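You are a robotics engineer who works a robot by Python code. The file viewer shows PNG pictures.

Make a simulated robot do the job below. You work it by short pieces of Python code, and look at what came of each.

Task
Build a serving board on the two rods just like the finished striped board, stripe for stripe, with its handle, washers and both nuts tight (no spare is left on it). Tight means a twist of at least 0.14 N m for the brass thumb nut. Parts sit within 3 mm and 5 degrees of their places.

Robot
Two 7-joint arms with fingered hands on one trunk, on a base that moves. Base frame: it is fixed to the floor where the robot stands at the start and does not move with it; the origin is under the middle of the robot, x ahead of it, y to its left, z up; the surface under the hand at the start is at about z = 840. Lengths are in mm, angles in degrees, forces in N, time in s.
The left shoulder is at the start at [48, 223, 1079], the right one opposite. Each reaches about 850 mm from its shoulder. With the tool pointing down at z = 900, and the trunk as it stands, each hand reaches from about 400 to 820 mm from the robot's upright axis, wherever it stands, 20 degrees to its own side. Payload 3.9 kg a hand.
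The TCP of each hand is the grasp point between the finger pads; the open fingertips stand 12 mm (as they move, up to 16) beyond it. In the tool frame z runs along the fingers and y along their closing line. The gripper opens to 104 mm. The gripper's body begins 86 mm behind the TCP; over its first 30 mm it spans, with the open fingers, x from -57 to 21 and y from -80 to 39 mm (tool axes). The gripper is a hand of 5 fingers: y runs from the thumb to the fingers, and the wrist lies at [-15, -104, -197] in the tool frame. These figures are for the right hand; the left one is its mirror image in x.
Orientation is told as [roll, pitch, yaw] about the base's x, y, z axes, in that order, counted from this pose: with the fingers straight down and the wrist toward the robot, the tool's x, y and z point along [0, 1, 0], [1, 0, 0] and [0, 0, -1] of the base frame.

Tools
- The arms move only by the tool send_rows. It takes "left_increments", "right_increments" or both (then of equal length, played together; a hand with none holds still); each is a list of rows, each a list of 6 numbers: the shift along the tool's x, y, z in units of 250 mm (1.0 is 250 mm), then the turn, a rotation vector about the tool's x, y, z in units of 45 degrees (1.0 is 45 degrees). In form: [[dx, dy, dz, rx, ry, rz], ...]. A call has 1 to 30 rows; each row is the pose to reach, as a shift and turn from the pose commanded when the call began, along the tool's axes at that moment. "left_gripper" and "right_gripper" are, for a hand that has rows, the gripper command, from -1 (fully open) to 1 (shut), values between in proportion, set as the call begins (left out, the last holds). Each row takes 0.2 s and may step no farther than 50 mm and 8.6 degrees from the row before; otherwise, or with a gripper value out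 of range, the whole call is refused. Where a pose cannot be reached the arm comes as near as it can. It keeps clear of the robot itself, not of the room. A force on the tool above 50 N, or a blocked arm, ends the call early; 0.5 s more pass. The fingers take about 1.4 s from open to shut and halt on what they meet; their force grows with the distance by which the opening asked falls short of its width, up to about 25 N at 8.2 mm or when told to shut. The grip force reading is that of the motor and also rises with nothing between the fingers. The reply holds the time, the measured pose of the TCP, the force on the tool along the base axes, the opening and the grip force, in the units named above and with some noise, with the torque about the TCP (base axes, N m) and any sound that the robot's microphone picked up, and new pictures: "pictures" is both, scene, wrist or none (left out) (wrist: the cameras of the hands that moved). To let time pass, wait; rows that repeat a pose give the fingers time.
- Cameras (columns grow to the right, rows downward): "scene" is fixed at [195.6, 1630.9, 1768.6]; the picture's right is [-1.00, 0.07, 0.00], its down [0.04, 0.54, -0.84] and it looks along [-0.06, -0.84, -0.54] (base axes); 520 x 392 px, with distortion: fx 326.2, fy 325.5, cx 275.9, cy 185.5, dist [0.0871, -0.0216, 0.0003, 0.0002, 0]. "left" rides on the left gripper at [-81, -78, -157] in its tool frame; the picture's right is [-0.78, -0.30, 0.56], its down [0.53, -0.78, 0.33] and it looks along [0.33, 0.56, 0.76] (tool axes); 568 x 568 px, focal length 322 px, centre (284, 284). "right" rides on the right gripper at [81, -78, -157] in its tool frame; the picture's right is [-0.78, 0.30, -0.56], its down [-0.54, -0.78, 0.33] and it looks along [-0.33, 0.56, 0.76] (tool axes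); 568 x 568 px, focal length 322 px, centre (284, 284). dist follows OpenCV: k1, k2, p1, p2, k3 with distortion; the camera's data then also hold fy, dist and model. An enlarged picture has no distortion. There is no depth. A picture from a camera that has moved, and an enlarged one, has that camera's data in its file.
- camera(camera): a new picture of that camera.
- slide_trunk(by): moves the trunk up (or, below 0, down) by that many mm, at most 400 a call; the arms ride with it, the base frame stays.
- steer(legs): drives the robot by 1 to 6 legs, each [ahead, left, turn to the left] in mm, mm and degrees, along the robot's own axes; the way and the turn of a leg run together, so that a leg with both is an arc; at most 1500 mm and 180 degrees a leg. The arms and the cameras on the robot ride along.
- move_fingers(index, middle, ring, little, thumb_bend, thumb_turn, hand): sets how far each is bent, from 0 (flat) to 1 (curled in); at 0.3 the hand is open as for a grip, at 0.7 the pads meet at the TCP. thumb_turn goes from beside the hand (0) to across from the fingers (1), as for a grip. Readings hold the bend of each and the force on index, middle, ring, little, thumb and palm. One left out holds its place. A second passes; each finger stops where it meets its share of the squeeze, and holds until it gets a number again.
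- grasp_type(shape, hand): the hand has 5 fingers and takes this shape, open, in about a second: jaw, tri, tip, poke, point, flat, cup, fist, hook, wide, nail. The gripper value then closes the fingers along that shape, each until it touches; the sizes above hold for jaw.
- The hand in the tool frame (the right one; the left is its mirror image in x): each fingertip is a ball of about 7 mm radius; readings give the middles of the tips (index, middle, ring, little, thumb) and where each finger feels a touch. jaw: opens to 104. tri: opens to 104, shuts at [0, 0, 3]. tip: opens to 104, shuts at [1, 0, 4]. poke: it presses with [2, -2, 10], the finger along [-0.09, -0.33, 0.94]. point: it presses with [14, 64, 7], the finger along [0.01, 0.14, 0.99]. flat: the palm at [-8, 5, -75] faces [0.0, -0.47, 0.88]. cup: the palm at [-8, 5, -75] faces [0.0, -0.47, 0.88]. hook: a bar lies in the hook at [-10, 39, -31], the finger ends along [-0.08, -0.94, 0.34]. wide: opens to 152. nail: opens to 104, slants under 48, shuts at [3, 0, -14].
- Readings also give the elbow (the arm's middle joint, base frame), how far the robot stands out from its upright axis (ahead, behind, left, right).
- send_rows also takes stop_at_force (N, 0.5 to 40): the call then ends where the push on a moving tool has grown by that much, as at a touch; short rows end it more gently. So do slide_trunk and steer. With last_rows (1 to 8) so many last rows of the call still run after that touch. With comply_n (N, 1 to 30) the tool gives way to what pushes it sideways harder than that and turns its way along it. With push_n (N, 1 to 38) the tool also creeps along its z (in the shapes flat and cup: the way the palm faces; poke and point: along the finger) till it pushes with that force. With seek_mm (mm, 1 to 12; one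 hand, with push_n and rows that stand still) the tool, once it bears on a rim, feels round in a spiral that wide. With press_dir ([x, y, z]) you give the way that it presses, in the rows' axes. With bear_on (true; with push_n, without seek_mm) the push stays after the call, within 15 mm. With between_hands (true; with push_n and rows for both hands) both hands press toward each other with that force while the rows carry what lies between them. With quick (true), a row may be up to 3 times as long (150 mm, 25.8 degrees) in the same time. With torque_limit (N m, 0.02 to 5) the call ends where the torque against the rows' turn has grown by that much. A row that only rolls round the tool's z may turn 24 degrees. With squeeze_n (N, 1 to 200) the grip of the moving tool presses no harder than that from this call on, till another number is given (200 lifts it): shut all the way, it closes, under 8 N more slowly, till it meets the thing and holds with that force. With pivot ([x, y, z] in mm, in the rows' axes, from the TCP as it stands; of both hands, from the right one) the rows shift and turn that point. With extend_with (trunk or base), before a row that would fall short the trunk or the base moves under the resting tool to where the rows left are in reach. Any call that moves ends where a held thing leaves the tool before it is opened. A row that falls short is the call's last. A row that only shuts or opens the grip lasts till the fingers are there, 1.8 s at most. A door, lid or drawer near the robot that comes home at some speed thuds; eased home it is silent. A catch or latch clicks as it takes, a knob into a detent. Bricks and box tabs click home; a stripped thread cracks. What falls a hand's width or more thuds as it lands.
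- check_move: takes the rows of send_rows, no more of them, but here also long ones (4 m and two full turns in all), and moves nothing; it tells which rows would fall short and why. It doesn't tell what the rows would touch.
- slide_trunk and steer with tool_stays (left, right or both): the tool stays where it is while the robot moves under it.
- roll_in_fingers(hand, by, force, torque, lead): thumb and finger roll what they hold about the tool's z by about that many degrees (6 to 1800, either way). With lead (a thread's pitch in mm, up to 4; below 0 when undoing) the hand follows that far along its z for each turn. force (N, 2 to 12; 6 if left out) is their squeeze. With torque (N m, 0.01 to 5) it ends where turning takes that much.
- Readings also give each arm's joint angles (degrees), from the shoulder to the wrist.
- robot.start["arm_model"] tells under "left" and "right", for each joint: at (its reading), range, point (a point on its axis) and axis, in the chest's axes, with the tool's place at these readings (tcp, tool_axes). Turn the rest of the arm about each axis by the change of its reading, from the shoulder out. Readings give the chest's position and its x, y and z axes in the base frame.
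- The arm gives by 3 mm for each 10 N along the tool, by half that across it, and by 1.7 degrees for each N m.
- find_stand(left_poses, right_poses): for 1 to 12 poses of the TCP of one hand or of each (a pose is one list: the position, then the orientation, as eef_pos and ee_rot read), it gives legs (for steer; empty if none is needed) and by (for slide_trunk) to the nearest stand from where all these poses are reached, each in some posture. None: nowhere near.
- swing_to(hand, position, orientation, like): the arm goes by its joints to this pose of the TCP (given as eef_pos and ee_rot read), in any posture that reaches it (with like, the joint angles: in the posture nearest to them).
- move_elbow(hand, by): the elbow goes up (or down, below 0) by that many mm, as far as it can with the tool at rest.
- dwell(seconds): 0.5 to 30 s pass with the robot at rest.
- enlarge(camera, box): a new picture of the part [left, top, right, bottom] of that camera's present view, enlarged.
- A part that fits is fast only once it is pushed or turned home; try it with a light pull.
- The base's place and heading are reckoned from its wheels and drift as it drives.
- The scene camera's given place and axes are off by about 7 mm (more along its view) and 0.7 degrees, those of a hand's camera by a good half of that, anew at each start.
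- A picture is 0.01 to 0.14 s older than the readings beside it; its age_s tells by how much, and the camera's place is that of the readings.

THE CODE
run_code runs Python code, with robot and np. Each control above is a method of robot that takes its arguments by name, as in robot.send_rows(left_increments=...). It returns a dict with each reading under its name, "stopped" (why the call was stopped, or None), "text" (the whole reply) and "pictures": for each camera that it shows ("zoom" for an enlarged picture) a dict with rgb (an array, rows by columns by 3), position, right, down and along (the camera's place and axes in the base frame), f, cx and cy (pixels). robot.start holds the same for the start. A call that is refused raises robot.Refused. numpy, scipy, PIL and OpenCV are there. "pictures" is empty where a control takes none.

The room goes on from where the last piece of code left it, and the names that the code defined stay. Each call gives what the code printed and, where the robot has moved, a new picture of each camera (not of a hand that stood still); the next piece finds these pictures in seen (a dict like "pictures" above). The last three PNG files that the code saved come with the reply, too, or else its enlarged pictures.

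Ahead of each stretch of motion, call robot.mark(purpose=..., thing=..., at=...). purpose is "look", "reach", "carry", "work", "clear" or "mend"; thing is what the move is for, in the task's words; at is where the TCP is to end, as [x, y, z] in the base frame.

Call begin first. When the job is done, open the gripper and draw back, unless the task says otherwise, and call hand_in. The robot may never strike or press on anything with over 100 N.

Request:
begin()

```text
The code runs in /workdir/runs/start0.
time: 0.0
left_eef_pos: [337.1, 448.5, 1182.2]
left_ee_rot: [0.0, 0.0, 0.1]
left_wrist_force: [0.4, 0.6, 1.0]
left_torque: [0.03, 0.03, -0.01]
left_gripper_width: 103.6
left_gripper_force: 0.0
left_shape: jaw
left_bend: [0.3, 0.3, 0.3, 0.3, 0.3, 0.97]
left_finger forces: [0.0, 0.1, 0.0, 0.0, 0.0, 0.0]
left_fingertips: [[-6.2, 58.2, 2.3], [10.7, 58.8, 3.9], [28.1, 59.7, 0.3], [42.3, 57.1, -18.4], [0.5, -58.8, 1.6]]
left_joint angles: [39.5, 113.0, 9.6, 102.6, 113.2, -88.8, 15.4]
left_elbow: [-3.8, 524.8, 1200.0]
right_eef_pos: [435.0, 44.0, 1160.7]
right_ee_rot: [0.0, 0.1, 0.0]
right_wrist_force: [0.3, -0.7, 0.1]
right_torque: [0.02, 0.02, 0.0]
right_gripper_width: 103.8
right_gripper_force: 0.1
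right_shape: jaw
right_bend: [0.3, 0.3, 0.3, 0.3, 0.3, 0.97]
right_finger forces: [0.0, 0.0, 0.1, 0.0, 0.0, 0.0]
right_fingertips: [[5.5, 58.4, 3.3], [-10.9, 58.7, 4.1], [-28.2, 58.8, 0.0], [-42.6, 56.6, -18.7], [-0.3, -58.8, 2.0]]
right_joint angles: [132.7, 10.6, -78.1, 91.6, -91.4, 101.5, -99.3]
right_elbow: [311.2, -263.7, 1269.6]
trunk travel left (down, up): [-200.0, 191.0]
robot x, y, heading: [1.0, -1.4, -0.1]
stands out: [510.0, 415.0, 598.0, 324.0]
chest position: [8.9, 3.1, 1083.8]
chest axes: [[0.9913, -0.0003, -0.1317], [0.0, 1.0, -0.0021], [0.1317, 0.0021, 0.9913]]
at 0 s; pictures: scene, right, left
```

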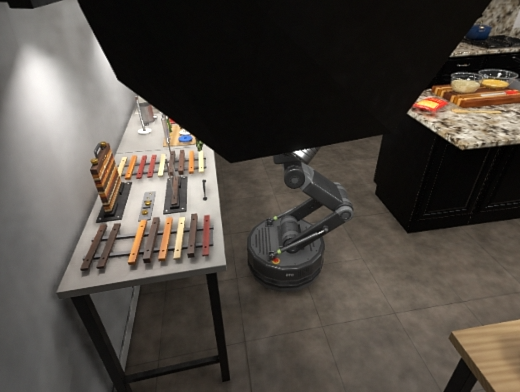

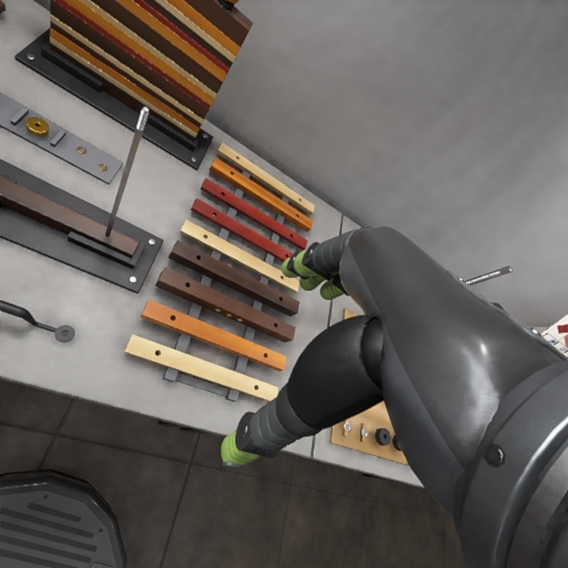

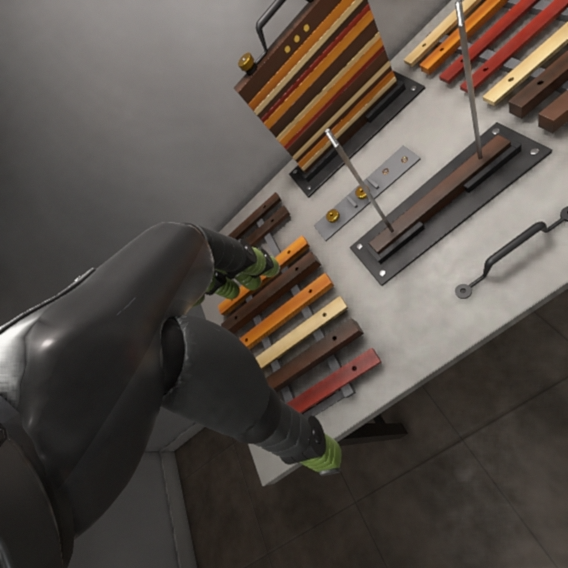

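```python
import pprint
print(robot.start.keys())
for k,v in robot.start['pictures'].items():
    print(k,{a:(b if a!='rgb' else b.shape) for a,b in v.items()})
pprint.pprint(robot.start['arm_model'])
r=robot.enlarge(camera='scene',box=[50,130,230,290])
print(r.keys()); print(r['text'])
r=robot.enlarge(camera='left',box=[220,0,430,210])
r=robot.enlarge(camera='right',box=[30,0,260,180])
```

```text
dict_keys(['stopped', 'text', 'time', 'left_eef_pos', 'left_ee_rot', 'left_wrist_force', 'left_torque', 'left_gripper_width', 'left_gripper_force', 'left_shape', 'left_bend', 'left_finger forces', 'left_fingertips', 'left_joint angles', 'left_elbow', 'right_eef_pos', 'right_ee_rot', 'right_wrist_force', 'right_torque', 'right_gripper_width', 'right_gripper_force', 'right_shape', 'right_bend', 'right_finger forces', 'right_fingertips', 'right_joint angles', 'right_elbow', 'trunk travel left (down, up)', 'robot x, y, heading', 'stands out', 'chest position', 'chest axes', 'pictures', 'arm_model'])
scene {'position': array([ 195.6, 1630.9, 1768.6]), 'right': array([-0.9973,  0.0732,  0.    ]), 'down': array([ 0.0395,  0.5382, -0.8419]), 'along': array([-0.0616, -0.8397, -0.5396]), 'f': 326.2, 'cx': 275.9, 'cy': 185.5, 'fy': 325.5, 'dist': array([ 0.0871, -0.0216,  0.0003,  0.0002,  0.    ]), 'model': 'radial', 'age_s': 0.047, 'rgb': (392, 520, 3)}
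right {'position': array([ 356.3,  126.3, 1319.8]), 'right': array([ 0.2983, -0.7748,  0.5575]), 'down': array([-0.777 , -0.5362, -0.3296]), 'along': array([ 0.5543, -0.3349, -0.762 ]), 'f': 321.9, 'cx': 284.0, 'cy': 284.0, 'age_s': 0.024, 'rgb': (568, 568, 3)}
left {'position': array([ 257.8,  367.6, 1338.8]), 'right': array([-0.295 , -0.777 , -0.5561]), 'down': array([-0.7769,  0.5338, -0.3339]), 'along': array([ 0.5563,  0.3335, -0.7611]), 'f': 321.9, 'cx': 284.0, 'cy': 284.0, 'age_s': 0.05, 'rgb': (568, 568, 3)}
{'left': {'at': [39.53, 113.04, 9.61, 102.65, 113.21, -88.82, 15.45],
          'axis': [[0.0003, -1.0, -0.0021],
                   [0.771, -0.0011, 0.6368],
                   [0.2495, -0.9195, -0.3037],
                   [0.7063, 0.3874, -0.5925],
                   [-0.701, 0.2664, -0.6615],
                   [-0.1879, -0.9638, -0.189],
                   [-0.7023, -0.0027, 0.7119]],
          'point': [[39.5, 151.3, 0.9],
                    [39.4, 220.8, 1.0],
                    [14.9, 311.1, 30.9],
                    [-29.1, 520.7, 115.5],
                    [36.8, 512.5, 188.7],
                    [180.9, 457.8, 324.7],
                    [219.6, 457.9, 285.5]],
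          'range': [[-66.0, 170.0],
                    [-23.0, 147.0],
                    [-147.0, 147.0],
                    [2.0, 144.0],
                    [-164.0, 164.0],
                    [-115.0, 115.0],
                    [-172.0, 172.0]],
          'slides': [False, False, False, False, False, False, False],
          'tcp': [310.6, 443.4, 143.0],
          'tool_axes': [[-0.0018, 1.0, 0.0021],
                        [0.9912, 0.0015, 0.1324],
                        [0.1324, 0.0023, -0.9912]]},
 'right': {'at': [132.74, 10.58, -78.1, 91.55, -91.42, 101.54, -99.34],
           'axis': [[0.0003, -1.0, -0.0021],
                    [0.679, 0.0017, -0.7341],
                    [0.7217, -0.1848, 0.6671],
                    [-0.6921, -0.2043, 0.6923],
                    [-0.0279, 0.966, 0.2572],
                    [-0.7038, 0.1637, -0.6913],
                    [0.7011, 0.003, -0.7131]],
           'point': [[39.5, -155.8, 0.2],
                     [39.6, -225.3, 0.1],
                     [110.5, -243.5, 65.7],
                     [275.8, -266.6, 224.1],
                     [287.5, -176.3, 262.5],
                     [281.8, 22.3, 315.4],
                     [320.4, 22.5, 276.2]],
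           'range': [[-66.0, 170.0],
                     [-23.0, 147.0],
                     [-147.0, 147.0],
                     [2.0, 144.0],
                     [-164.0, 164.0],
                     [-115.0, 115.0],
                     [-172.0, 172.0]],
           'slides': [False, False, False, False, False, False, False],
           'tcp': [411.1, 38.0, 133.5],
           'tool_axes': [[-0.0011, 1.0, 0.0031],
                         [0.9914, 0.0006, 0.1307],
                         [0.1307, 0.0033, -0.9914]]}}
dict_keys(['stopped', 'text', '2.46 times; it has an f, cx and cy of its own', 'pictures'])
2.46 times; it has an f, cx and cy of its own
at 0 s; pictures: 002_zoom.png, 003_zoom.png, 004_zoom.png
```

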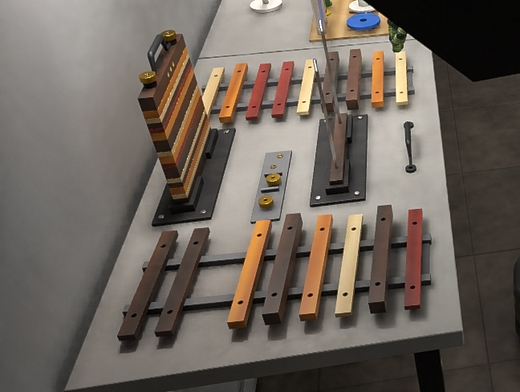

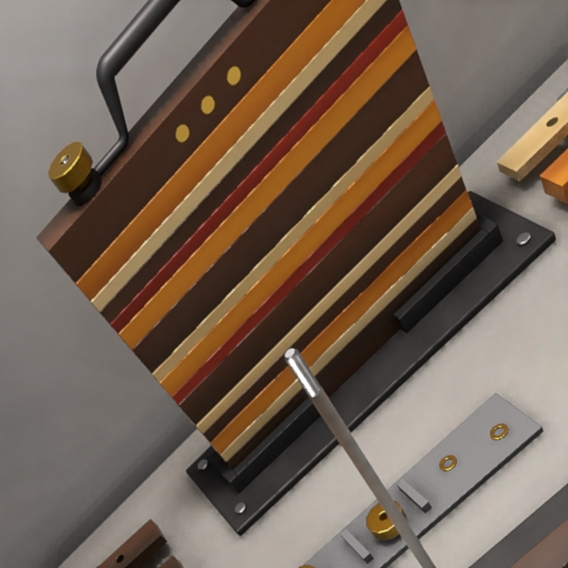

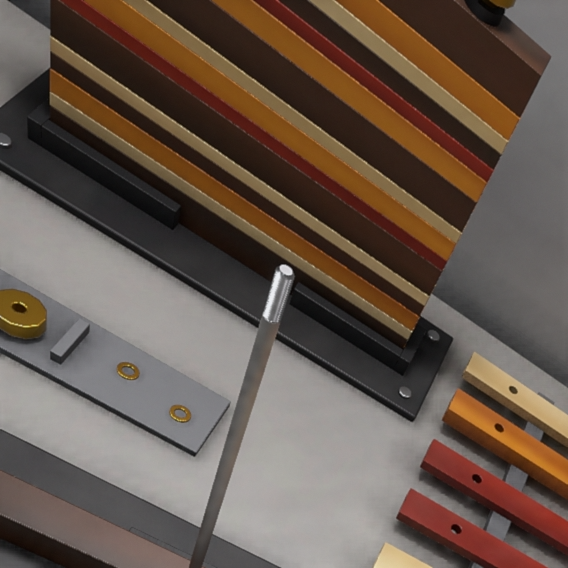

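```python
import cv2, os, pickle
from PIL import Image
def ray(p,u,v):
    if 'dist' in p and p.get('dist') is not None and np.any(p['dist']):
        K=np.array([[p['f'],0,p['cx']],[0,p.get('fy',p['f']),p['cy']],[0,0,1]])
        x,y=cv2.undistortPoints(np.array([[[u,v]]],float),K,np.array(p['dist']))[0,0]
    else:
        x=(u-p['cx'])/p['f']; y=(v-p['cy'])/p.get('fy',p['f'])
    d=p['right']*x+p['down']*y+p['along']
    return np.array(p['position'],float),d/np.linalg.norm(d)
def onz(p,u,v,z):
    o,d=ray(p,u,v); return o+d*(z-o[2])/d[2]
def onx(p,u,v,x):
    o,d=ray(p,u,v); return o+d*(x-o[0])/d[0]
def proj(p,P):
    P=np.asarray(P,float)-p['position']
    x=P@p['right'];y=P@p['down'];z=P@p['along']
    x=x/z;y=y/z
    if 'dist' in p and p.get('dist') is not None and np.any(p['dist']):
        k1,k2,p1,p2,k3=p['dist']; r2=x*x+y*y; s=1+k1*r2+k2*r2*r2+k3*r2**3
        x,y=x*s+2*p1*x*y+p2*(r2+2*x*x), y*s+p1*(r2+2*y*y)+2*p2*x*y
    return np.stack([p['cx']+p['f']*x,p['cy']+p.get('fy',p['f'])*y],-1)
def tri(obs):
    A=np.zeros((3,3));b=np.zeros(3);R=[]
    for p,u,v in obs:
        o,d=ray(p,u,v);M=np.eye(3)-np.outer(d,d);A+=M;b+=M@o;R.append((o,M))
    X=np.linalg.solve(A,b)
    return X,[round(float(np.linalg.norm(M@(X-o))),2) for o,M in R]
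def zoom(cam,box):
    return robot.enlarge(camera=cam,box=[int(b) for b in box])['pictures']['zoom']
def mosaic(cam,box=None,T=142):
    # full-res mosaic of the present view
    W,H=(520,392) if cam=='scene' else (568,568)
    if box is None: box=[0,0,W,H]
    tiles=[]
    for y in range(box[1],box[3],T-4):
        for x in range(box[0],box[2],T-4):
            x0=min(x,W-T);y0=min(y,H-T)
            tiles.append(zoom(cam,[x0,y0,x0+T,y0+T]))
    return tiles
def sample(tiles,P):
    out=np.zeros(P.shape[:-1]+(3,),np.uint8); best=np.full(P.shape[:-1],-1e9)
    for t in tiles:
        uv=proj(t,P).astype(np.float32)
        h,w=t['rgb'].shape[:2]
        m=np.minimum(np.minimum(uv[...,0],w-1-uv[...,0]),np.minimum(uv[...,1],h-1-uv[...,1]))
        m[((P-t['position'])@t['along'])<=0]=-1
        im=cv2.remap(np.ascontiguousarray(t['rgb']),uv[...,0],uv[...,1],cv2.INTER_LINEAR)
        s=(m>0)&(m>best); out[s]=im[s]; best[s]=m[s]
    return out
def topview(tiles,x0,x1,y0,y1,z,s=2,grid=50):
    # picture: up = +x, left = +y
    xs=x1-np.arange(int((x1-x0)*s))/s; ys=y1-np.arange(int((y1-y0)*s))/s
    X,Y=np.meshgrid(xs,ys,indexing='ij'); P=np.stack([X,Y,np.full_like(X,z)],-1)
    im=sample(tiles,P).copy()
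    if grid:
        for x in range(int(np.ceil(x0/grid))*grid,int(x1),grid):
            r=int((x1-x)*s); cv2.line(im,(0,r),(12,r),(0,255,255),1); cv2.putText(im,str(x),(14,r+4),0,0.4,(0,255,255),1)
        for y in range(int(np.ceil(y0/grid))*grid,int(y1),grid):
            c=int((y1-y)*s); cv2.line(im,(c,0),(c,12),(0,255,255),1); cv2.putText(im,str(y),(c-12,24),0,0.4,(0,255,255),1)
    return im
def save(im,n): Image.fromarray(im).save(n)
S0=robot.start['pictures']
TL0=mosaic('left',[180,0,568,430]); TR0=mosaic('right',[0,0,400,430])
print(len(TL0),len(TR0),{a:b for a,b in TL0[0].items() if a!='rgb'})
save(topview(TL0,330,900,-100,720,840,1.5),'tl.png')
save(topview(TR0,330,900,-300,520,840,1.5),'tr.png')
```

```text
12 12 {'position': array([ 257.8,  367.6, 1338.8]), 'right': array([-0.295 , -0.777 , -0.5561]), 'down': array([-0.7769,  0.5338, -0.3339]), 'along': array([ 0.5563,  0.3335, -0.7611]), 'f': 1287.6, 'cx': 416.0, 'cy': 1136.0, 'age_s': 0.05}
at 0 s; pictures: tl.png, tr.png
```

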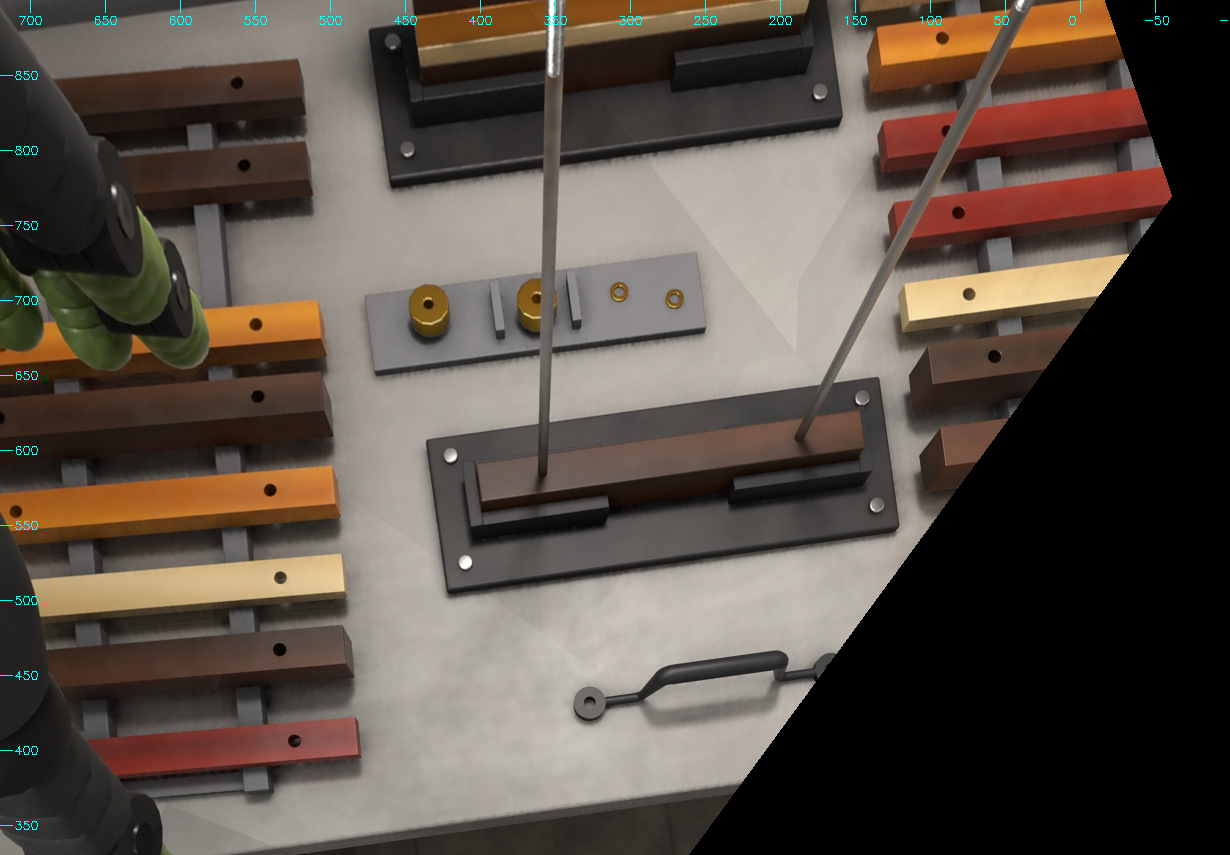

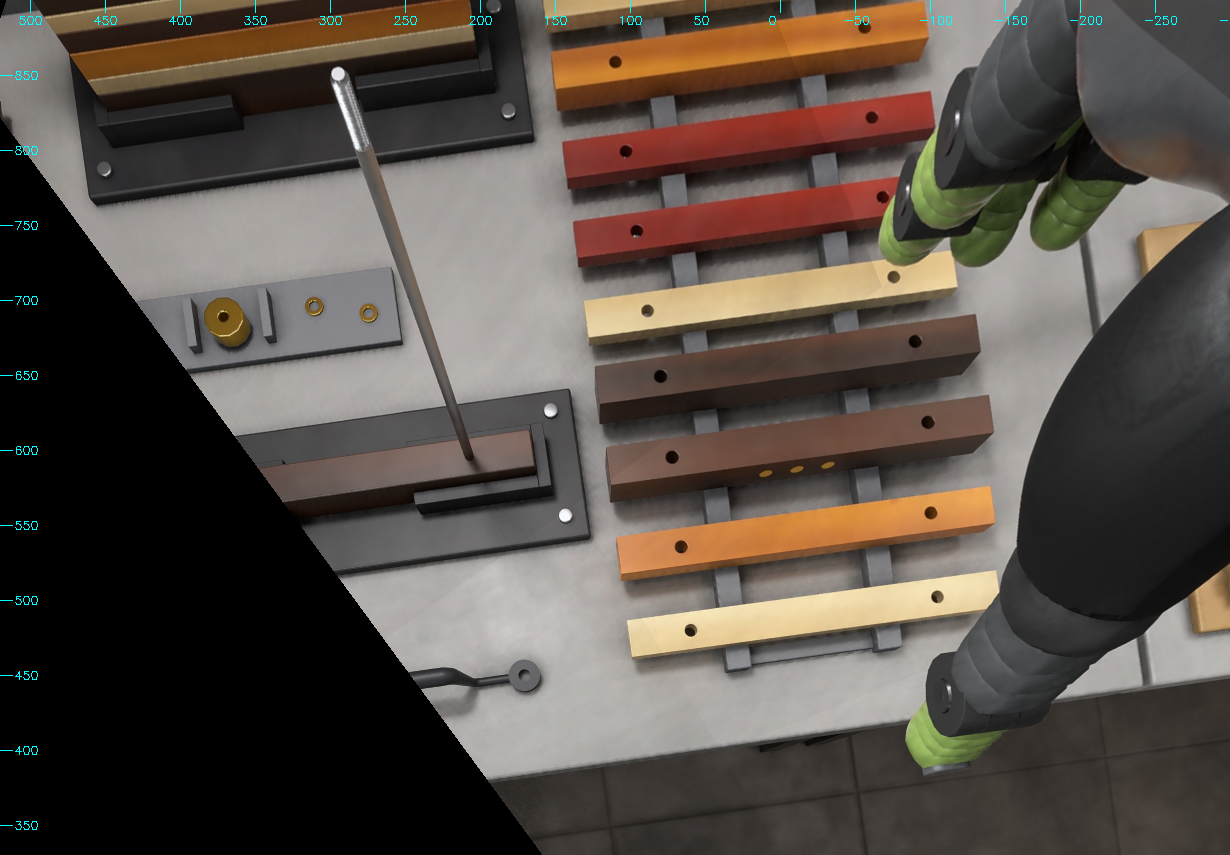

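```python
def planeview(tiles,O,ex,ey,w,h,s=3):
    # O top-left corner, ex to the right, ey downward
    a=np.arange(int(w*s))/s; b=np.arange(int(h*s))/s
    B,A=np.meshgrid(b,a,indexing='ij')
    P=np.array(O,float)+A[...,None]*np.array(ex)+B[...,None]*np.array(ey)
    return sample(tiles,P)
z1=zoom('left',[225,0,325,100]); z2=zoom('left',[260,100,360,200]); z3=zoom('left',[310,140,430,260])
save(z1['rgb'],'a.png');save(z2['rgb'],'b.png');save(z3['rgb'],'c.png')
```

```text
at 0 s; pictures: a.png, b.png, c.png
```

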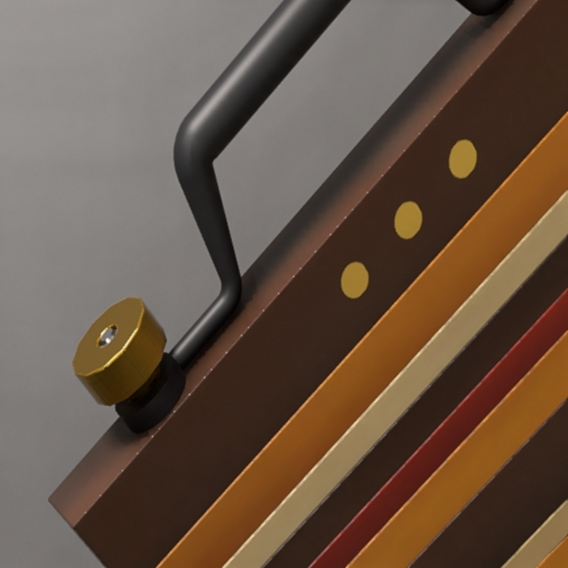

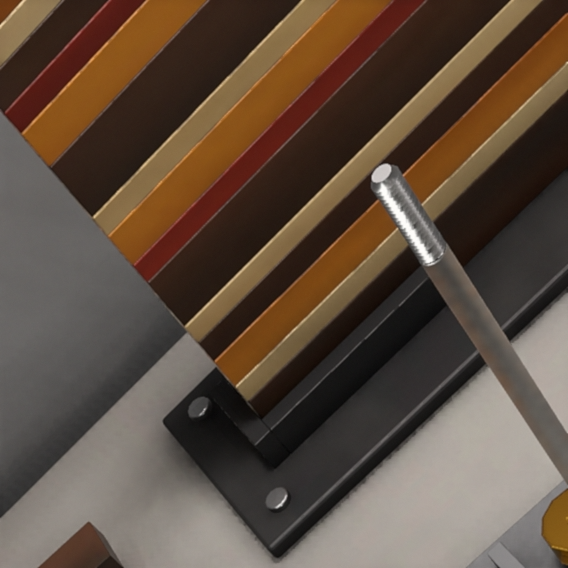

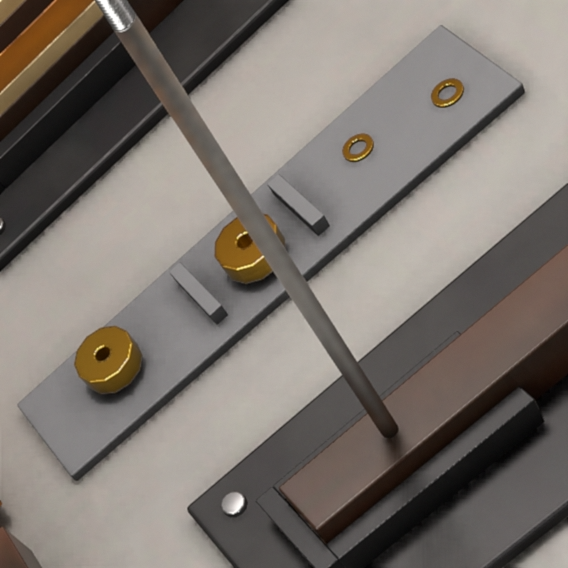

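```python
s1=zoom('scene',[70,135,170,225]); s2=zoom('scene',[75,205,225,285]); s3=zoom('scene',[110,130,215,215])
save(cv2.resize(s1['rgb'],None,fx=2,fy=2,interpolation=cv2.INTER_CUBIC),'a.png');save(cv2.resize(s2['rgb'],None,fx=2,fy=2,interpolation=cv2.INTER_CUBIC),'b.png');save(cv2.resize(s3['rgb'],None,fx=2,fy=2,interpolation=cv2.INTER_CUBIC),'c.png')
for s in (s1,s2,s3): print(s['rgb'].shape,s['f'],s['cx'],s['cy'])
```

```text
(392, 520, 3) 1431.0 928.5 219.7
(392, 520, 3) 1170.6 700.9 -15.4
(392, 520, 3) 1506.6 775.4 255.3
at 0 s; pictures: a.png, b.png, c.png
```

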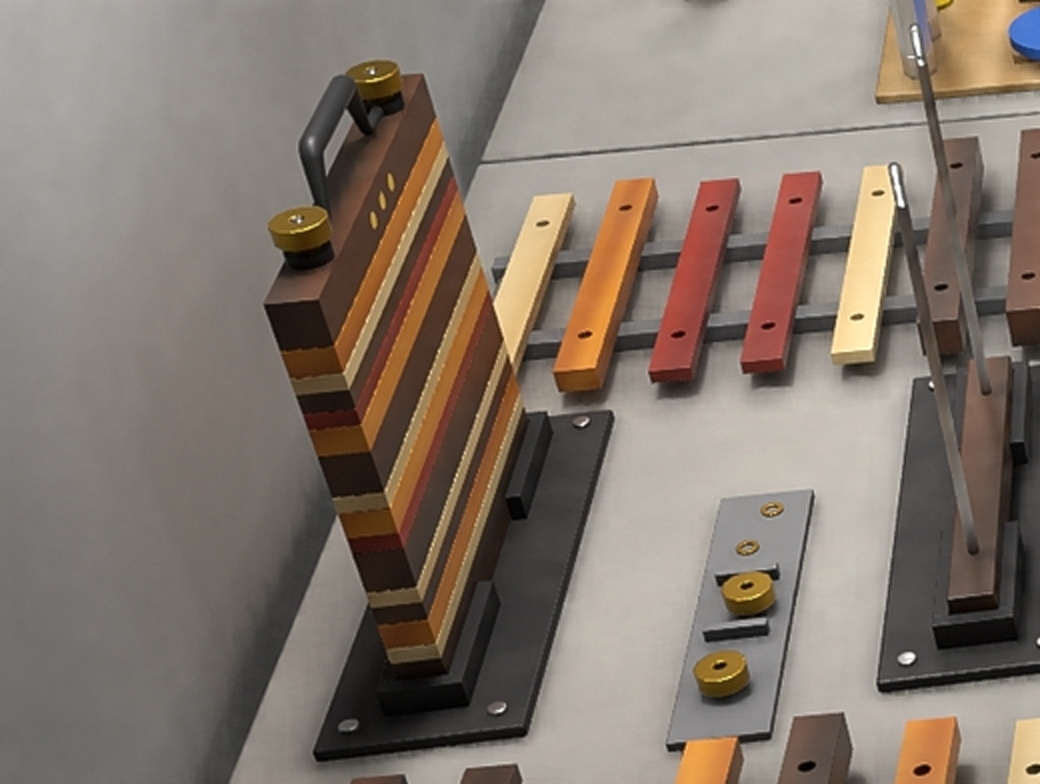

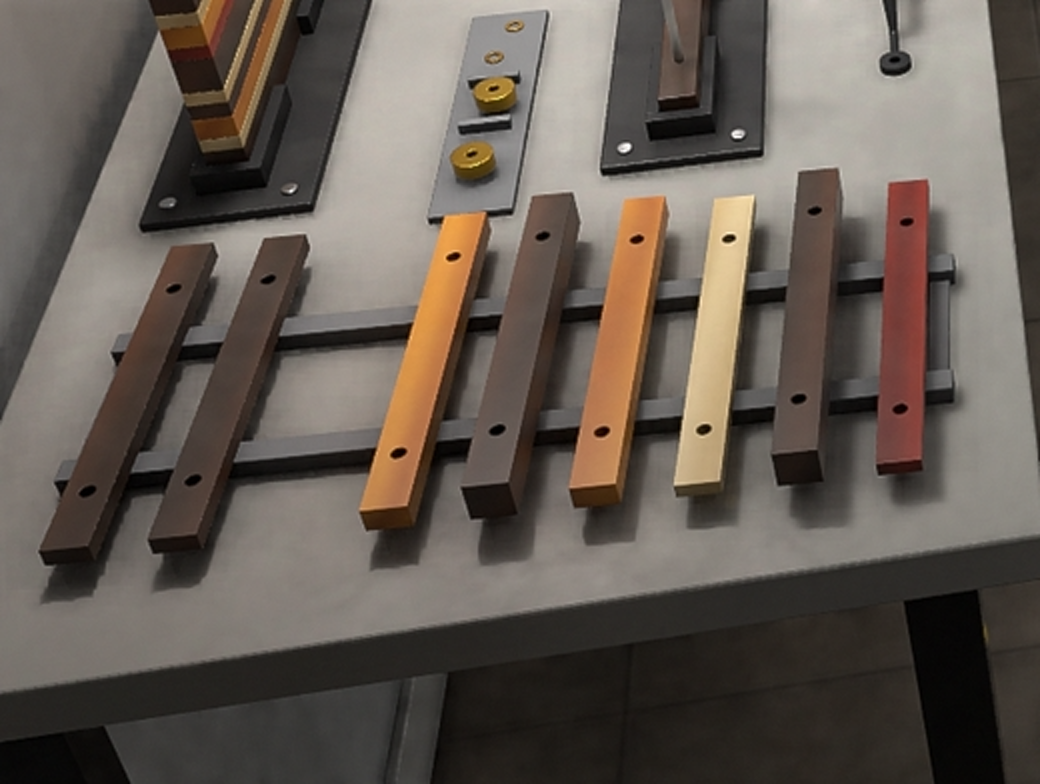

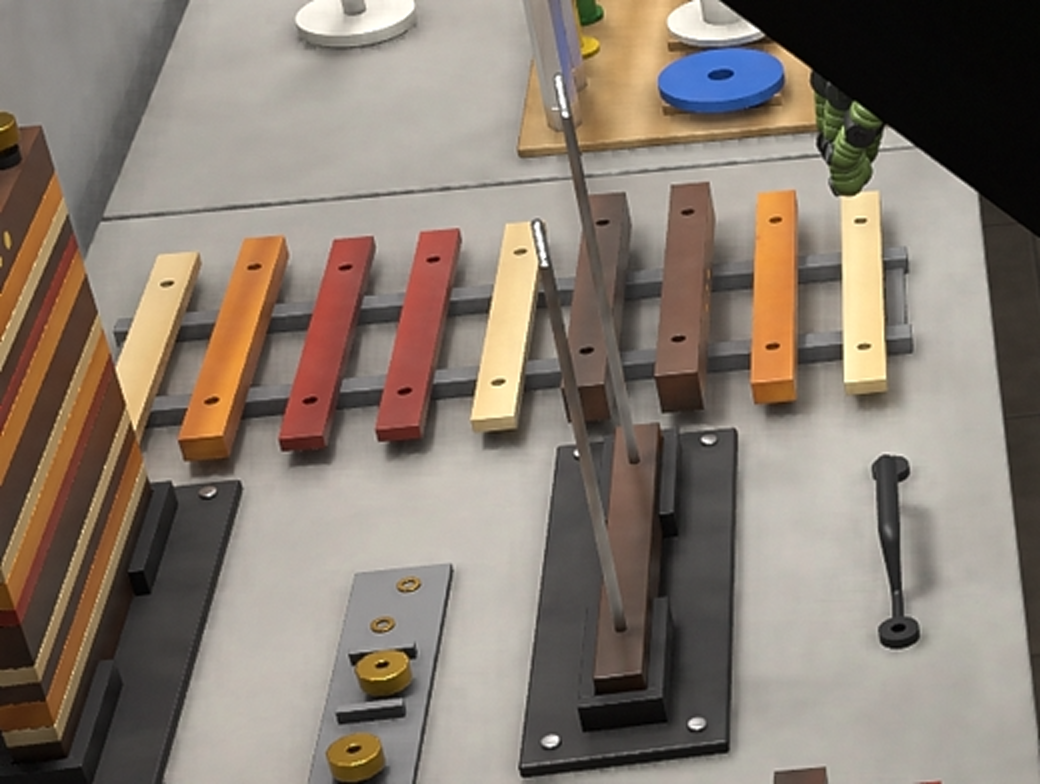

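```python
def topuv(x0,x1,y0,y1,z,s):
    return lambda c,r: np.array([x1-r/s,y1-c/s,z])
fl=topuv(330,900,-100,720,840,1.5); fr=topuv(330,900,-300,520,840,1.5)
def viaTop(p,f,c,r):
    uv=proj(p,f(c,r)); return (p,uv[0],uv[1])
L=lambda c,r: viaTop(S0['left'],fl,c,r)
R=lambda c,r: viaTop(S0['right'],fr,c,r)
Sx=lambda s,c,r:(s,(c+.5)/2-.5,(r+.5)/2-.5)
pts={
 'washer1':[L(675,298.5),R(368.5,312.5),Sx(s1,772,510)],
 'washer2':[L(619,292),R(314,306),Sx(s1,747,548)],
 'nutA':[L(537,298),R(223,316),Sx(s1,746,586)],
 'nutB':[L(428,303),Sx(s1,720,665)],
 'screwNR':[L(877,505),R(565,515),Sx(s3,709,439)],
 'screwFR':[L(862,398),R(550,410)],
 'screwNL':[L(465,562),Sx(s3,697,723)],
 'screwFL':[L(450,455),Sx(s3,550,741)],
 'sampNR':[L(820,92),R(508,110),Sx(s1,581,421)],
 'sampNL':[L(408,149),R(104,169),Sx(s1,497,708)],
 'rodRbase':[L(800,436),R(469,456),Sx(s3,634,459)],
 'rodLbase':[L(542,473),Sx(s3,620,625)],
 'rodRtop':[(S0['left'],459,2),R(338,73),Sx(s3,559,77)],
 'rodLtop':[(z2,382,174),Sx(s3,537,223)],
 'eyeL':[L(589,702),Sx(s3,899,628)],
 'eyeR':[R(524,675),Sx(s3,890,464)],
 'R5hole':[L(969,294),R(647,310),Sx(s3,498,382)],
 'R4hole':[L(994,356),R(660,376),Sx(s3,586,351)],
 'R7hole':[L(958,212),R(636,231),Sx(s3,404,391)],
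 'R8hole':[L(942,38),R(615,62),Sx(s3,211,400)],
 'L1hole':[L(294,741),Sx(s2,906,222)],
 'L2hole':[L(280,649),Sx(s2,814,210)],
 'L3hole':[L(280,577),Sx(s2,729,239)],
 'L4hole':[L(270,490),Sx(s2,637,239)],
 'L5hole':[L(258,396),Sx(s2,543,236)],
 'L6hole':[L(256,324),Sx(s2,453,257)],
 'L7hole':[L(244,165),Sx(s2,267,279)],
 'L8hole':[L(237,82),Sx(s2,173,288)],
 'sampnutL':[(z1,107,335),Sx(s1,298,219)],
}
for k,o in pts.items():
    X,e=tri(o);print(k,X.round(1),e)
```

```text
washer1 [688.9 270.2 863.4] [7.37, 11.24, 17.78]
washer2 [693.8 305.8 862.5] [7.43, 11.36, 17.88]
nutA [679.1 358.6 874.3] [7.19, 11.3, 17.51]
nutB [679.2 428.6 878.5] [11.55, 11.55]
screwNR [551.1 144.6 874.5] [8.88, 8.53, 15.81]
screwFR [618.9 153.  857.7] [2.05, 2.05]
screwNL [520.  406.7 871.9] [10.4, 10.4]
screwFL [589.6 416.  870.1] [11.14, 11.14]
sampNR [818.6 178.8 866.5] [7.56, 12.87, 20.1]
sampNL [784.4 441.9 862.1] [6.06, 12.65, 18.05]
rodRbase [578.7 200.8 895.8] [8.43, 9.8, 16.79]
rodLbase [561.3 358.1 897.3] [11.91, 11.91]
rodRtop [ 582.   199.5 1116.3] [8.3, 11.04, 19.03]
rodLtop [ 565.5  356.4 1118.9] [12.13, 12.13]
eyeL [430.1 329.3 872.8] [9.09, 9.09]
eyeR [452. 168. 876.] [8.9, 8.9]
R5hole [676.8  92.  882.3] [8.67, 10.86, 18.9]
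R4hole [625.5  86.2 898.4] [8.91, 10.23, 18.23]
R7hole [728.6  98.1 880.6] [8.2, 12.11, 19.8]
R8hole [832.5 110.1 883.6] [7.85, 13.55, 21.14]
L1hole [403.3 511.6 880.9] [9.05, 9.05]
L2hole [454.9 515.6 894.9] [9.78, 9.78]
L3hole [506.2 520.8 879.2] [9.93, 9.93]
L4hole [557.7 525.2 884.5] [10.7, 10.7]
L5hole [609.7 529.7 892.5] [10.89, 10.89]
L6hole [662.  534.5 882.9] [11.27, 11.27]
L7hole [766.  543.6 878.6] [11.95, 11.95]
L8hole [817.8 548.  878.5] [11.74, 11.74]
sampnutL [ 836.   393.3 1118.3] [12.26, 12.26]
at 0 s; pictures: none, as the robot has not moved
```

```python
from scipy.spatial.transform import Rotation as Rot
from scipy.optimize import least_squares
CAL={c:np.zeros(6) for c in ('left','right','scene')}
def camname(p):
    return p['cam']
def corr(p,d=None):
    d=CAL[p['cam']] if d is None else d
    Rg=np.stack([p['right'],p['down'],p['along']],1)
    U,_,Vt=np.linalg.svd(Rg);Rg=U@Vt
    Rt=Rg@Rot.from_rotvec(np.radians(d[3:])).as_matrix()
    q=dict(p);q['position']=p['position']+Rg@d[:3];q['right'],q['down'],q['along']=Rt.T
    return q
for t in TL0+[S0['left'],z1,z2,z3]: t['cam']='left'
for t in TR0+[S0['right']]: t['cam']='right'
for t in [S0['scene'],s1,s2,s3]: t['cam']='scene'
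def BA(pts,cams=('left','right','scene'),sig=0.4,extra=None,verbose=True):
    names=list(pts); X0=np.array([tri([(corr(p),u,v) for p,u,v in pts[k]])[0] for k in names])
    pri={'left':[2.5]*3+[.25]*3,'right':[2.5]*3+[.25]*3,'scene':[5,5,8,.5,.5,.5]}
    def res(x):
        D=dict(CAL);D.update({c:x[6*i:6*i+6] for i,c in enumerate(cams)}); X=x[6*len(cams):].reshape(-1,3)
        out=[D[c]/pri[c] for c in cams]; cache={}
        for k,P in zip(names,X):
            for p,u,v in pts[k]:
                if id(p) not in cache: cache[id(p)]=corr(p,D[p['cam']])
                q=cache[id(p)]; dist=np.linalg.norm(P-q['position'])
                out.append((proj(q,P)-[u,v])/q['f']*dist/(sig*(2 if p['cam']=='scene' else 1)))
        if extra: out.append(extra(dict(zip(names,X))))
        return np.concatenate(out)
    x0=np.concatenate([CAL[c] for c in cams]+[X0.ravel()])
    s=least_squares(res,x0,loss='soft_l1',f_scale=2)
    D={c:s.x[6*i:6*i+6] for i,c in enumerate(cams)}; X=dict(zip(names,s.x[6*len(cams):].reshape(-1,3)))
    if verbose:
        print('rms',np.sqrt(np.mean(s.fun**2)))
        for c in cams: print(c,D[c].round(2))
    return D,X
def ex(X):
    g=lambda ks:np.array([X[k][2] for k in ks])
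    o=[]
    for ks in (['screwNR','screwFR','screwNL','screwFL','sampNR','sampNL'],['washer1','washer2'],['nutA','nutB'],['rodRtop','rodLtop'],['rodRbase','rodLbase'],['eyeL','eyeR']):
        z=g(ks);o+=list((z-z.mean())/0.3)
    for a,b in (('rodRtop','rodRbase'),('rodLtop','rodLbase')): o+=list((X[a]-X[b])[:2]/1.5)
    return np.array(o)
D,X=BA(pts,extra=ex)
for k in X: print(k,X[k].round(1))
CAL.update(D); X0w=X
```

```text
rms 0.42108932830467455
left [-1.35 -0.27  3.3  -0.04  0.14  0.17]
right [ 2.3   0.65 -1.23  0.21  0.07  0.43]
scene [ 8.08  1.23  6.6  -0.82  0.11 -0.21]
washer1 [693.4 272.7 846.4]
washer2 [698.  309.1 846.3]
nutA [682.5 363.  859.5]
nutB [679.1 432.4 859.7]
screwNR [556.  142.5 850.3]
screwFR [625.4 152.1 850.2]
screwNL [519.7 410.2 850.2]
screwFL [589.2 419.8 850.2]
sampNR [823.8 179.1 850.2]
sampNL [787.3 446.5 850.1]
rodRbase [583.1 201.5 875.3]
rodLbase [561.3 360.4 875.3]
rodRtop [ 583.1  201.4 1104.5]
rodLtop [ 562.6  360.1 1104.8]
eyeL [429.9 329.6 846.4]
eyeR [451.7 170.3 846.5]
R5hole [683.1  88.9 861.1]
R4hole [631.7  82.3 875.9]
R7hole [734.7  95.9 861.1]
R8hole [837.8 109.1 866.9]
L1hole [400.9 518.5 860.5]
L2hole [453.1 522.2 875.6]
L3hole [505.  527.  860.5]
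L4hole [556.5 531.1 866.7]
L5hole [608.6 535.2 875.6]
L6hole [660.8 539.6 866.2]
L7hole [764.5 548.2 862.5]
L8hole [816.3 552.3 862.8]
sampnutL [ 829.8  396.8 1105.5]
at 0 s; pictures: none, as the robot has not moved
```

```python
th=np.radians(7.7); EU=np.array([np.cos(th),np.sin(th),0]); EV=np.array([-np.sin(th),np.cos(th),0]); EZ=np.array([0,0,1.])
cT=lambda T:[corr(t) for t in T]
O=X['sampnutL']-11*EU+55*EV; O[2]=1130
a=planeview(cT(TL0),O,-EV,-EZ,270,295,3); b=planeview(cT(TR0),O,-EV,-EZ,270,295,3)
im=np.hstack([a,b]).copy()
for z in range(840,1130,10):
    r=int((1130-z)*3); cv2.line(im,(0,r),(15,r),(0,255,255),1); cv2.putText(im,str(z),(16,r+4),0,0.4,(0,255,255),1)
save(im,'a.png')
for img,c0 in ((a,(100,200)),(b,(600,700))):
    pr=img[:,c0[0]:c0[1]].astype(float).mean(1); g=np.linalg.norm(np.gradient(cv2.GaussianBlur(pr,(1,5),0),axis=0),axis=1)
    from scipy.signal import find_peaks
    pk,_=find_peaks(g,height=2.5,distance=12); zz=1130-pk/3
    print(zz.round(1)); print((-np.diff(zz)).round(1))
    print([pr[(p+q)//2].round().astype(int).tolist() for p,q in zip(pk,pk[1:])])
```

```text
[1114.3 1108.3 1104.3 1095.  1083.  1058.  1043.  1033.3 1023.  1014.
  998.   975.   964.7  949.7  940.7  918.   908.   898.   882.7  872.7
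  862.3  855.   840. ]
[ 6.   4.   9.3 12.  25.  15.   9.7 10.3  9.  16.  23.  10.3 15.   9.
 22.7 10.  10.  15.3 10.  10.3  7.3 15. ]
[[139, 118, 82], [123, 101, 62], [91, 71, 42], [36, 28, 25], [57, 37, 27], [134, 76, 26], [157, 133, 93], [52, 35, 26], [87, 30, 23], [148, 90, 29], [50, 35, 26], [142, 115, 75], [142, 85, 26], [98, 32, 22], [43, 28, 21], [132, 106, 70], [39, 25, 18], [120, 70, 21], [113, 94, 64], [28, 18, 12], [43, 41, 41], [18, 18, 18]]
[1103.7 1094.  1089.7 1082.3 1057.  1042.  1033.  1022.3 1013.3  998.
  974.3  964.3  949.7  940.3  917.3  908.   897.3  882.3  873.3  862.3
  854.3  839. ]
[ 9.7  4.3  7.3 25.3 15.   9.  10.7  9.  15.3 23.7 10.  14.7  9.3 23.
  9.3 10.7 15.   9.  11.   8.  15.3]
[[32, 28, 23], [15, 13, 11], [28, 23, 21], [58, 38, 29], [142, 85, 28], [149, 127, 88], [44, 32, 24], [100, 35, 27], [145, 90, 31], [52, 35, 27], [139, 115, 78], [141, 87, 27], [79, 27, 21], [53, 33, 24], [140, 118, 85], [44, 29, 21], [115, 66, 22], [124, 106, 78], [25, 17, 13], [43, 42, 44], [18, 18, 19]]
at 0 s; pictures: a.png
```

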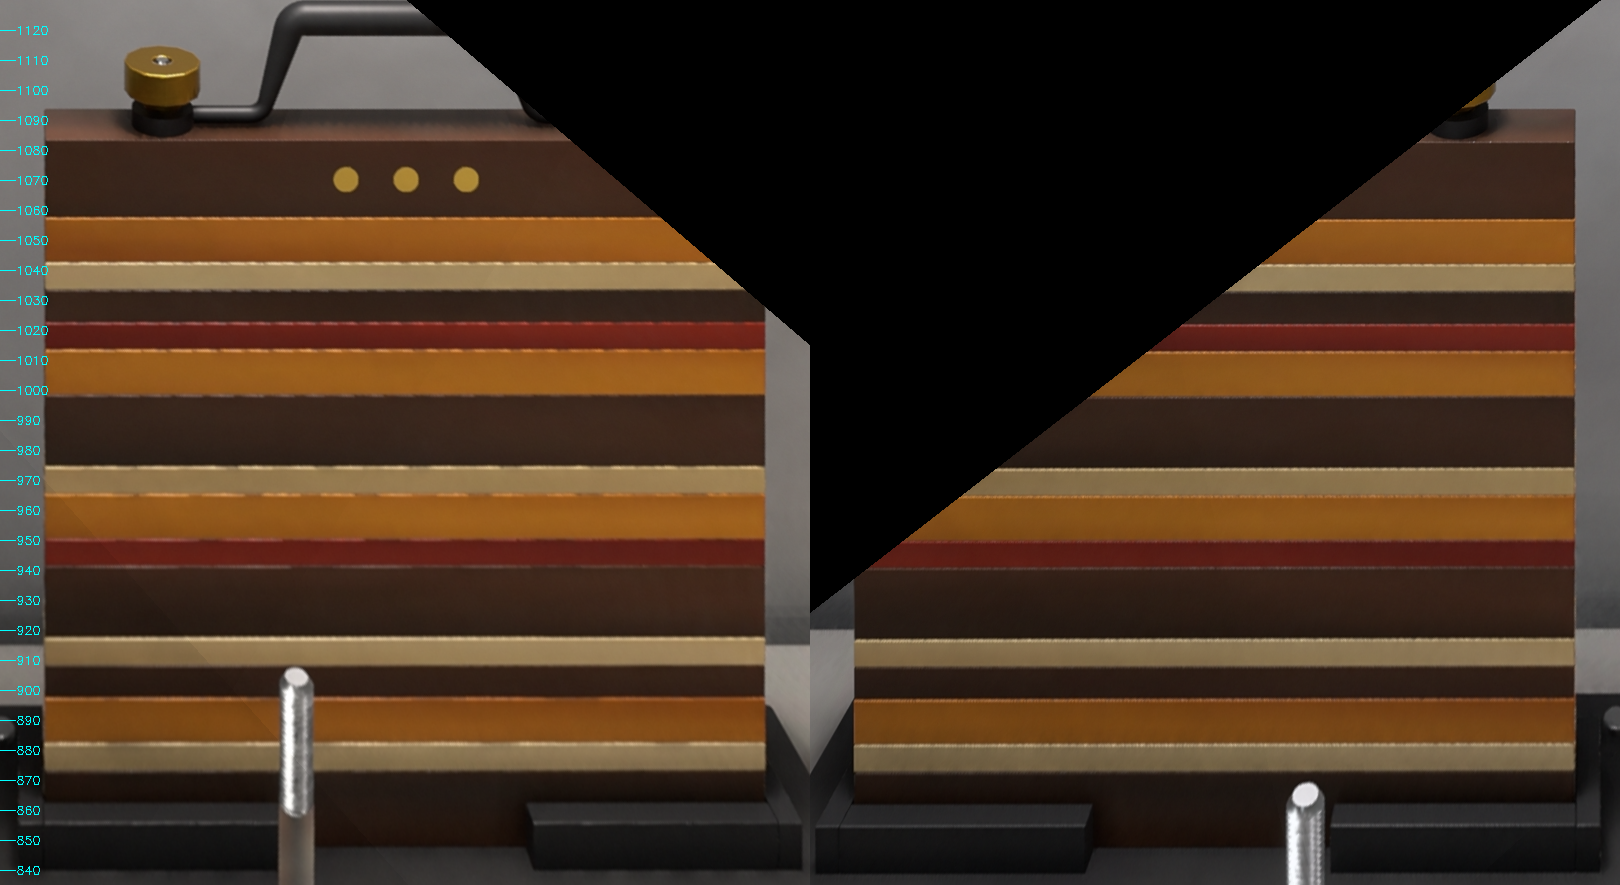

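```python
TS0=[zoom('scene',[x,y,x+86,y+65]) for x in (60,140) for y in (130,180,230)]
for t in TS0:t['cam']='scene'
def endview(h1,h2,tiles,s=3.2):
    e=(h2-h1);e[2]=0;e/=np.linalg.norm(e); n=np.array([-e[1],e[0],0]); print(np.degrees(np.arctan2(e[1],e[0])))
    return e,n
eL,nL=endview(X['L1hole'],X['L8hole'],None); eR,nR=endview(X['R4hole'],X['R8hole'],None)
O=X['L8hole']+eL*40+nL*200;O[2]=890
a=planeview(cT(TS0),O,-eL,-EZ,490,60,3.2)
O=X['R8hole']+eR*90+nR*40;O[2]=890
b=planeview(cT(TS0),O,-eR,-EZ,490,60,3.2)
im=np.vstack([a,b]).copy()
for k in (0,1):
  for z in range(840,890,10):
    r=int((890-z)*3.2)+k*a.shape[0]; cv2.line(im,(0,r),(15,r),(0,255,255),1); cv2.putText(im,str(z),(16,r+4),0,0.4,(0,255,255),1)
save(im,'a.png')
save(topview(cT(TR0),440,940,-160,200,861,2.2),'b.png')
save(topview(cT(TS0),360,900,440,780,861,2),'c.png')
```

```text
4.654233425829178
7.4073157184843605
at 0 s; pictures: a.png, b.png, c.png
```

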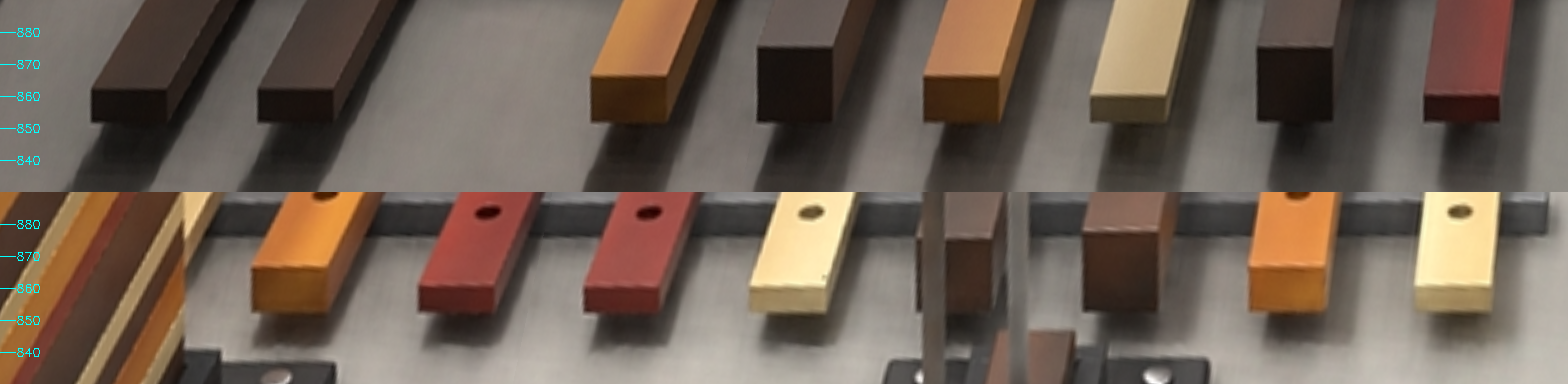

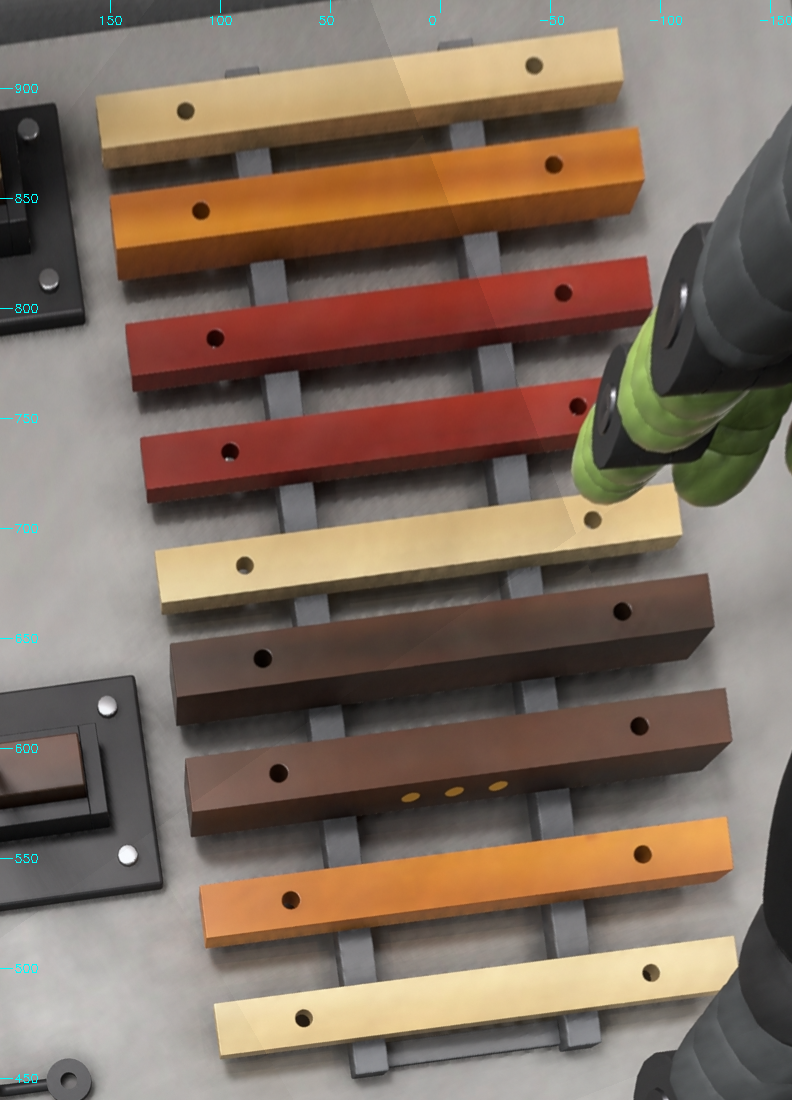

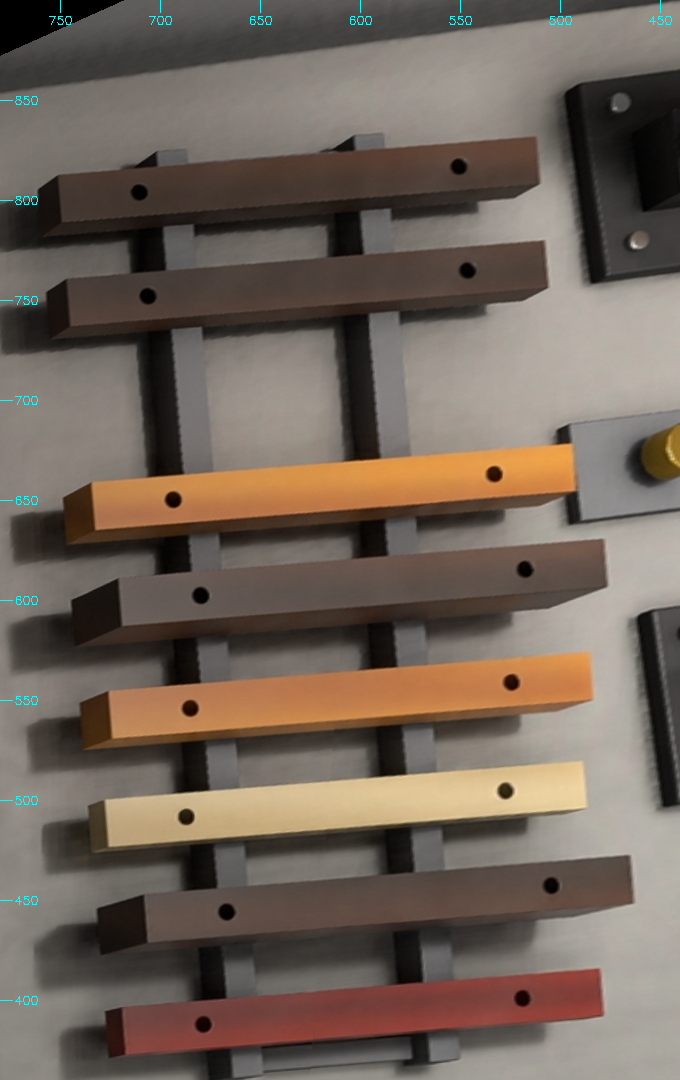

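```python
im=S0['scene']['rgb'].astype(float)/255
save(cv2.resize((im**0.45*255).astype(np.uint8),None,fx=2,fy=2,interpolation=cv2.INTER_CUBIC),'a.png')
z=zoom('scene',[200,130,400,300]); save(cv2.resize(((z['rgb']/255.)**0.6*255).astype(np.uint8),None,fx=2,fy=2),'b.png')
Y=7.6
Lp=[[394,598,857,0,0,4.7],[810,632,857,0,0,4.7],[572,281,880,0,0,Y],[572,281,1130,0,0,Y],[679,432,850,0,0,Y]]
Rp=[[488,-18,857,0,0,Y],[904,37,857,0,0,Y],[572,281,880,0,0,Y],[572,281,1130,0,0,Y],[693,273,850,0,0,Y]]
r=robot.find_stand(left_poses=Lp,right_poses=Rp);print(r['text'])
r=robot.find_stand(left_poses=Lp+[[441,250,875,0,0,Y]],right_poses=Rp);print(r['text'])
r=robot.find_stand(left_poses=Lp,right_poses=Rp+[[441,250,875,0,0,Y]]);print(r['text'])
```

```text
legs: None
by: None
legs: None
by: None
legs: None
by: None
at 0 s; pictures: scene, a.png, b.png
```

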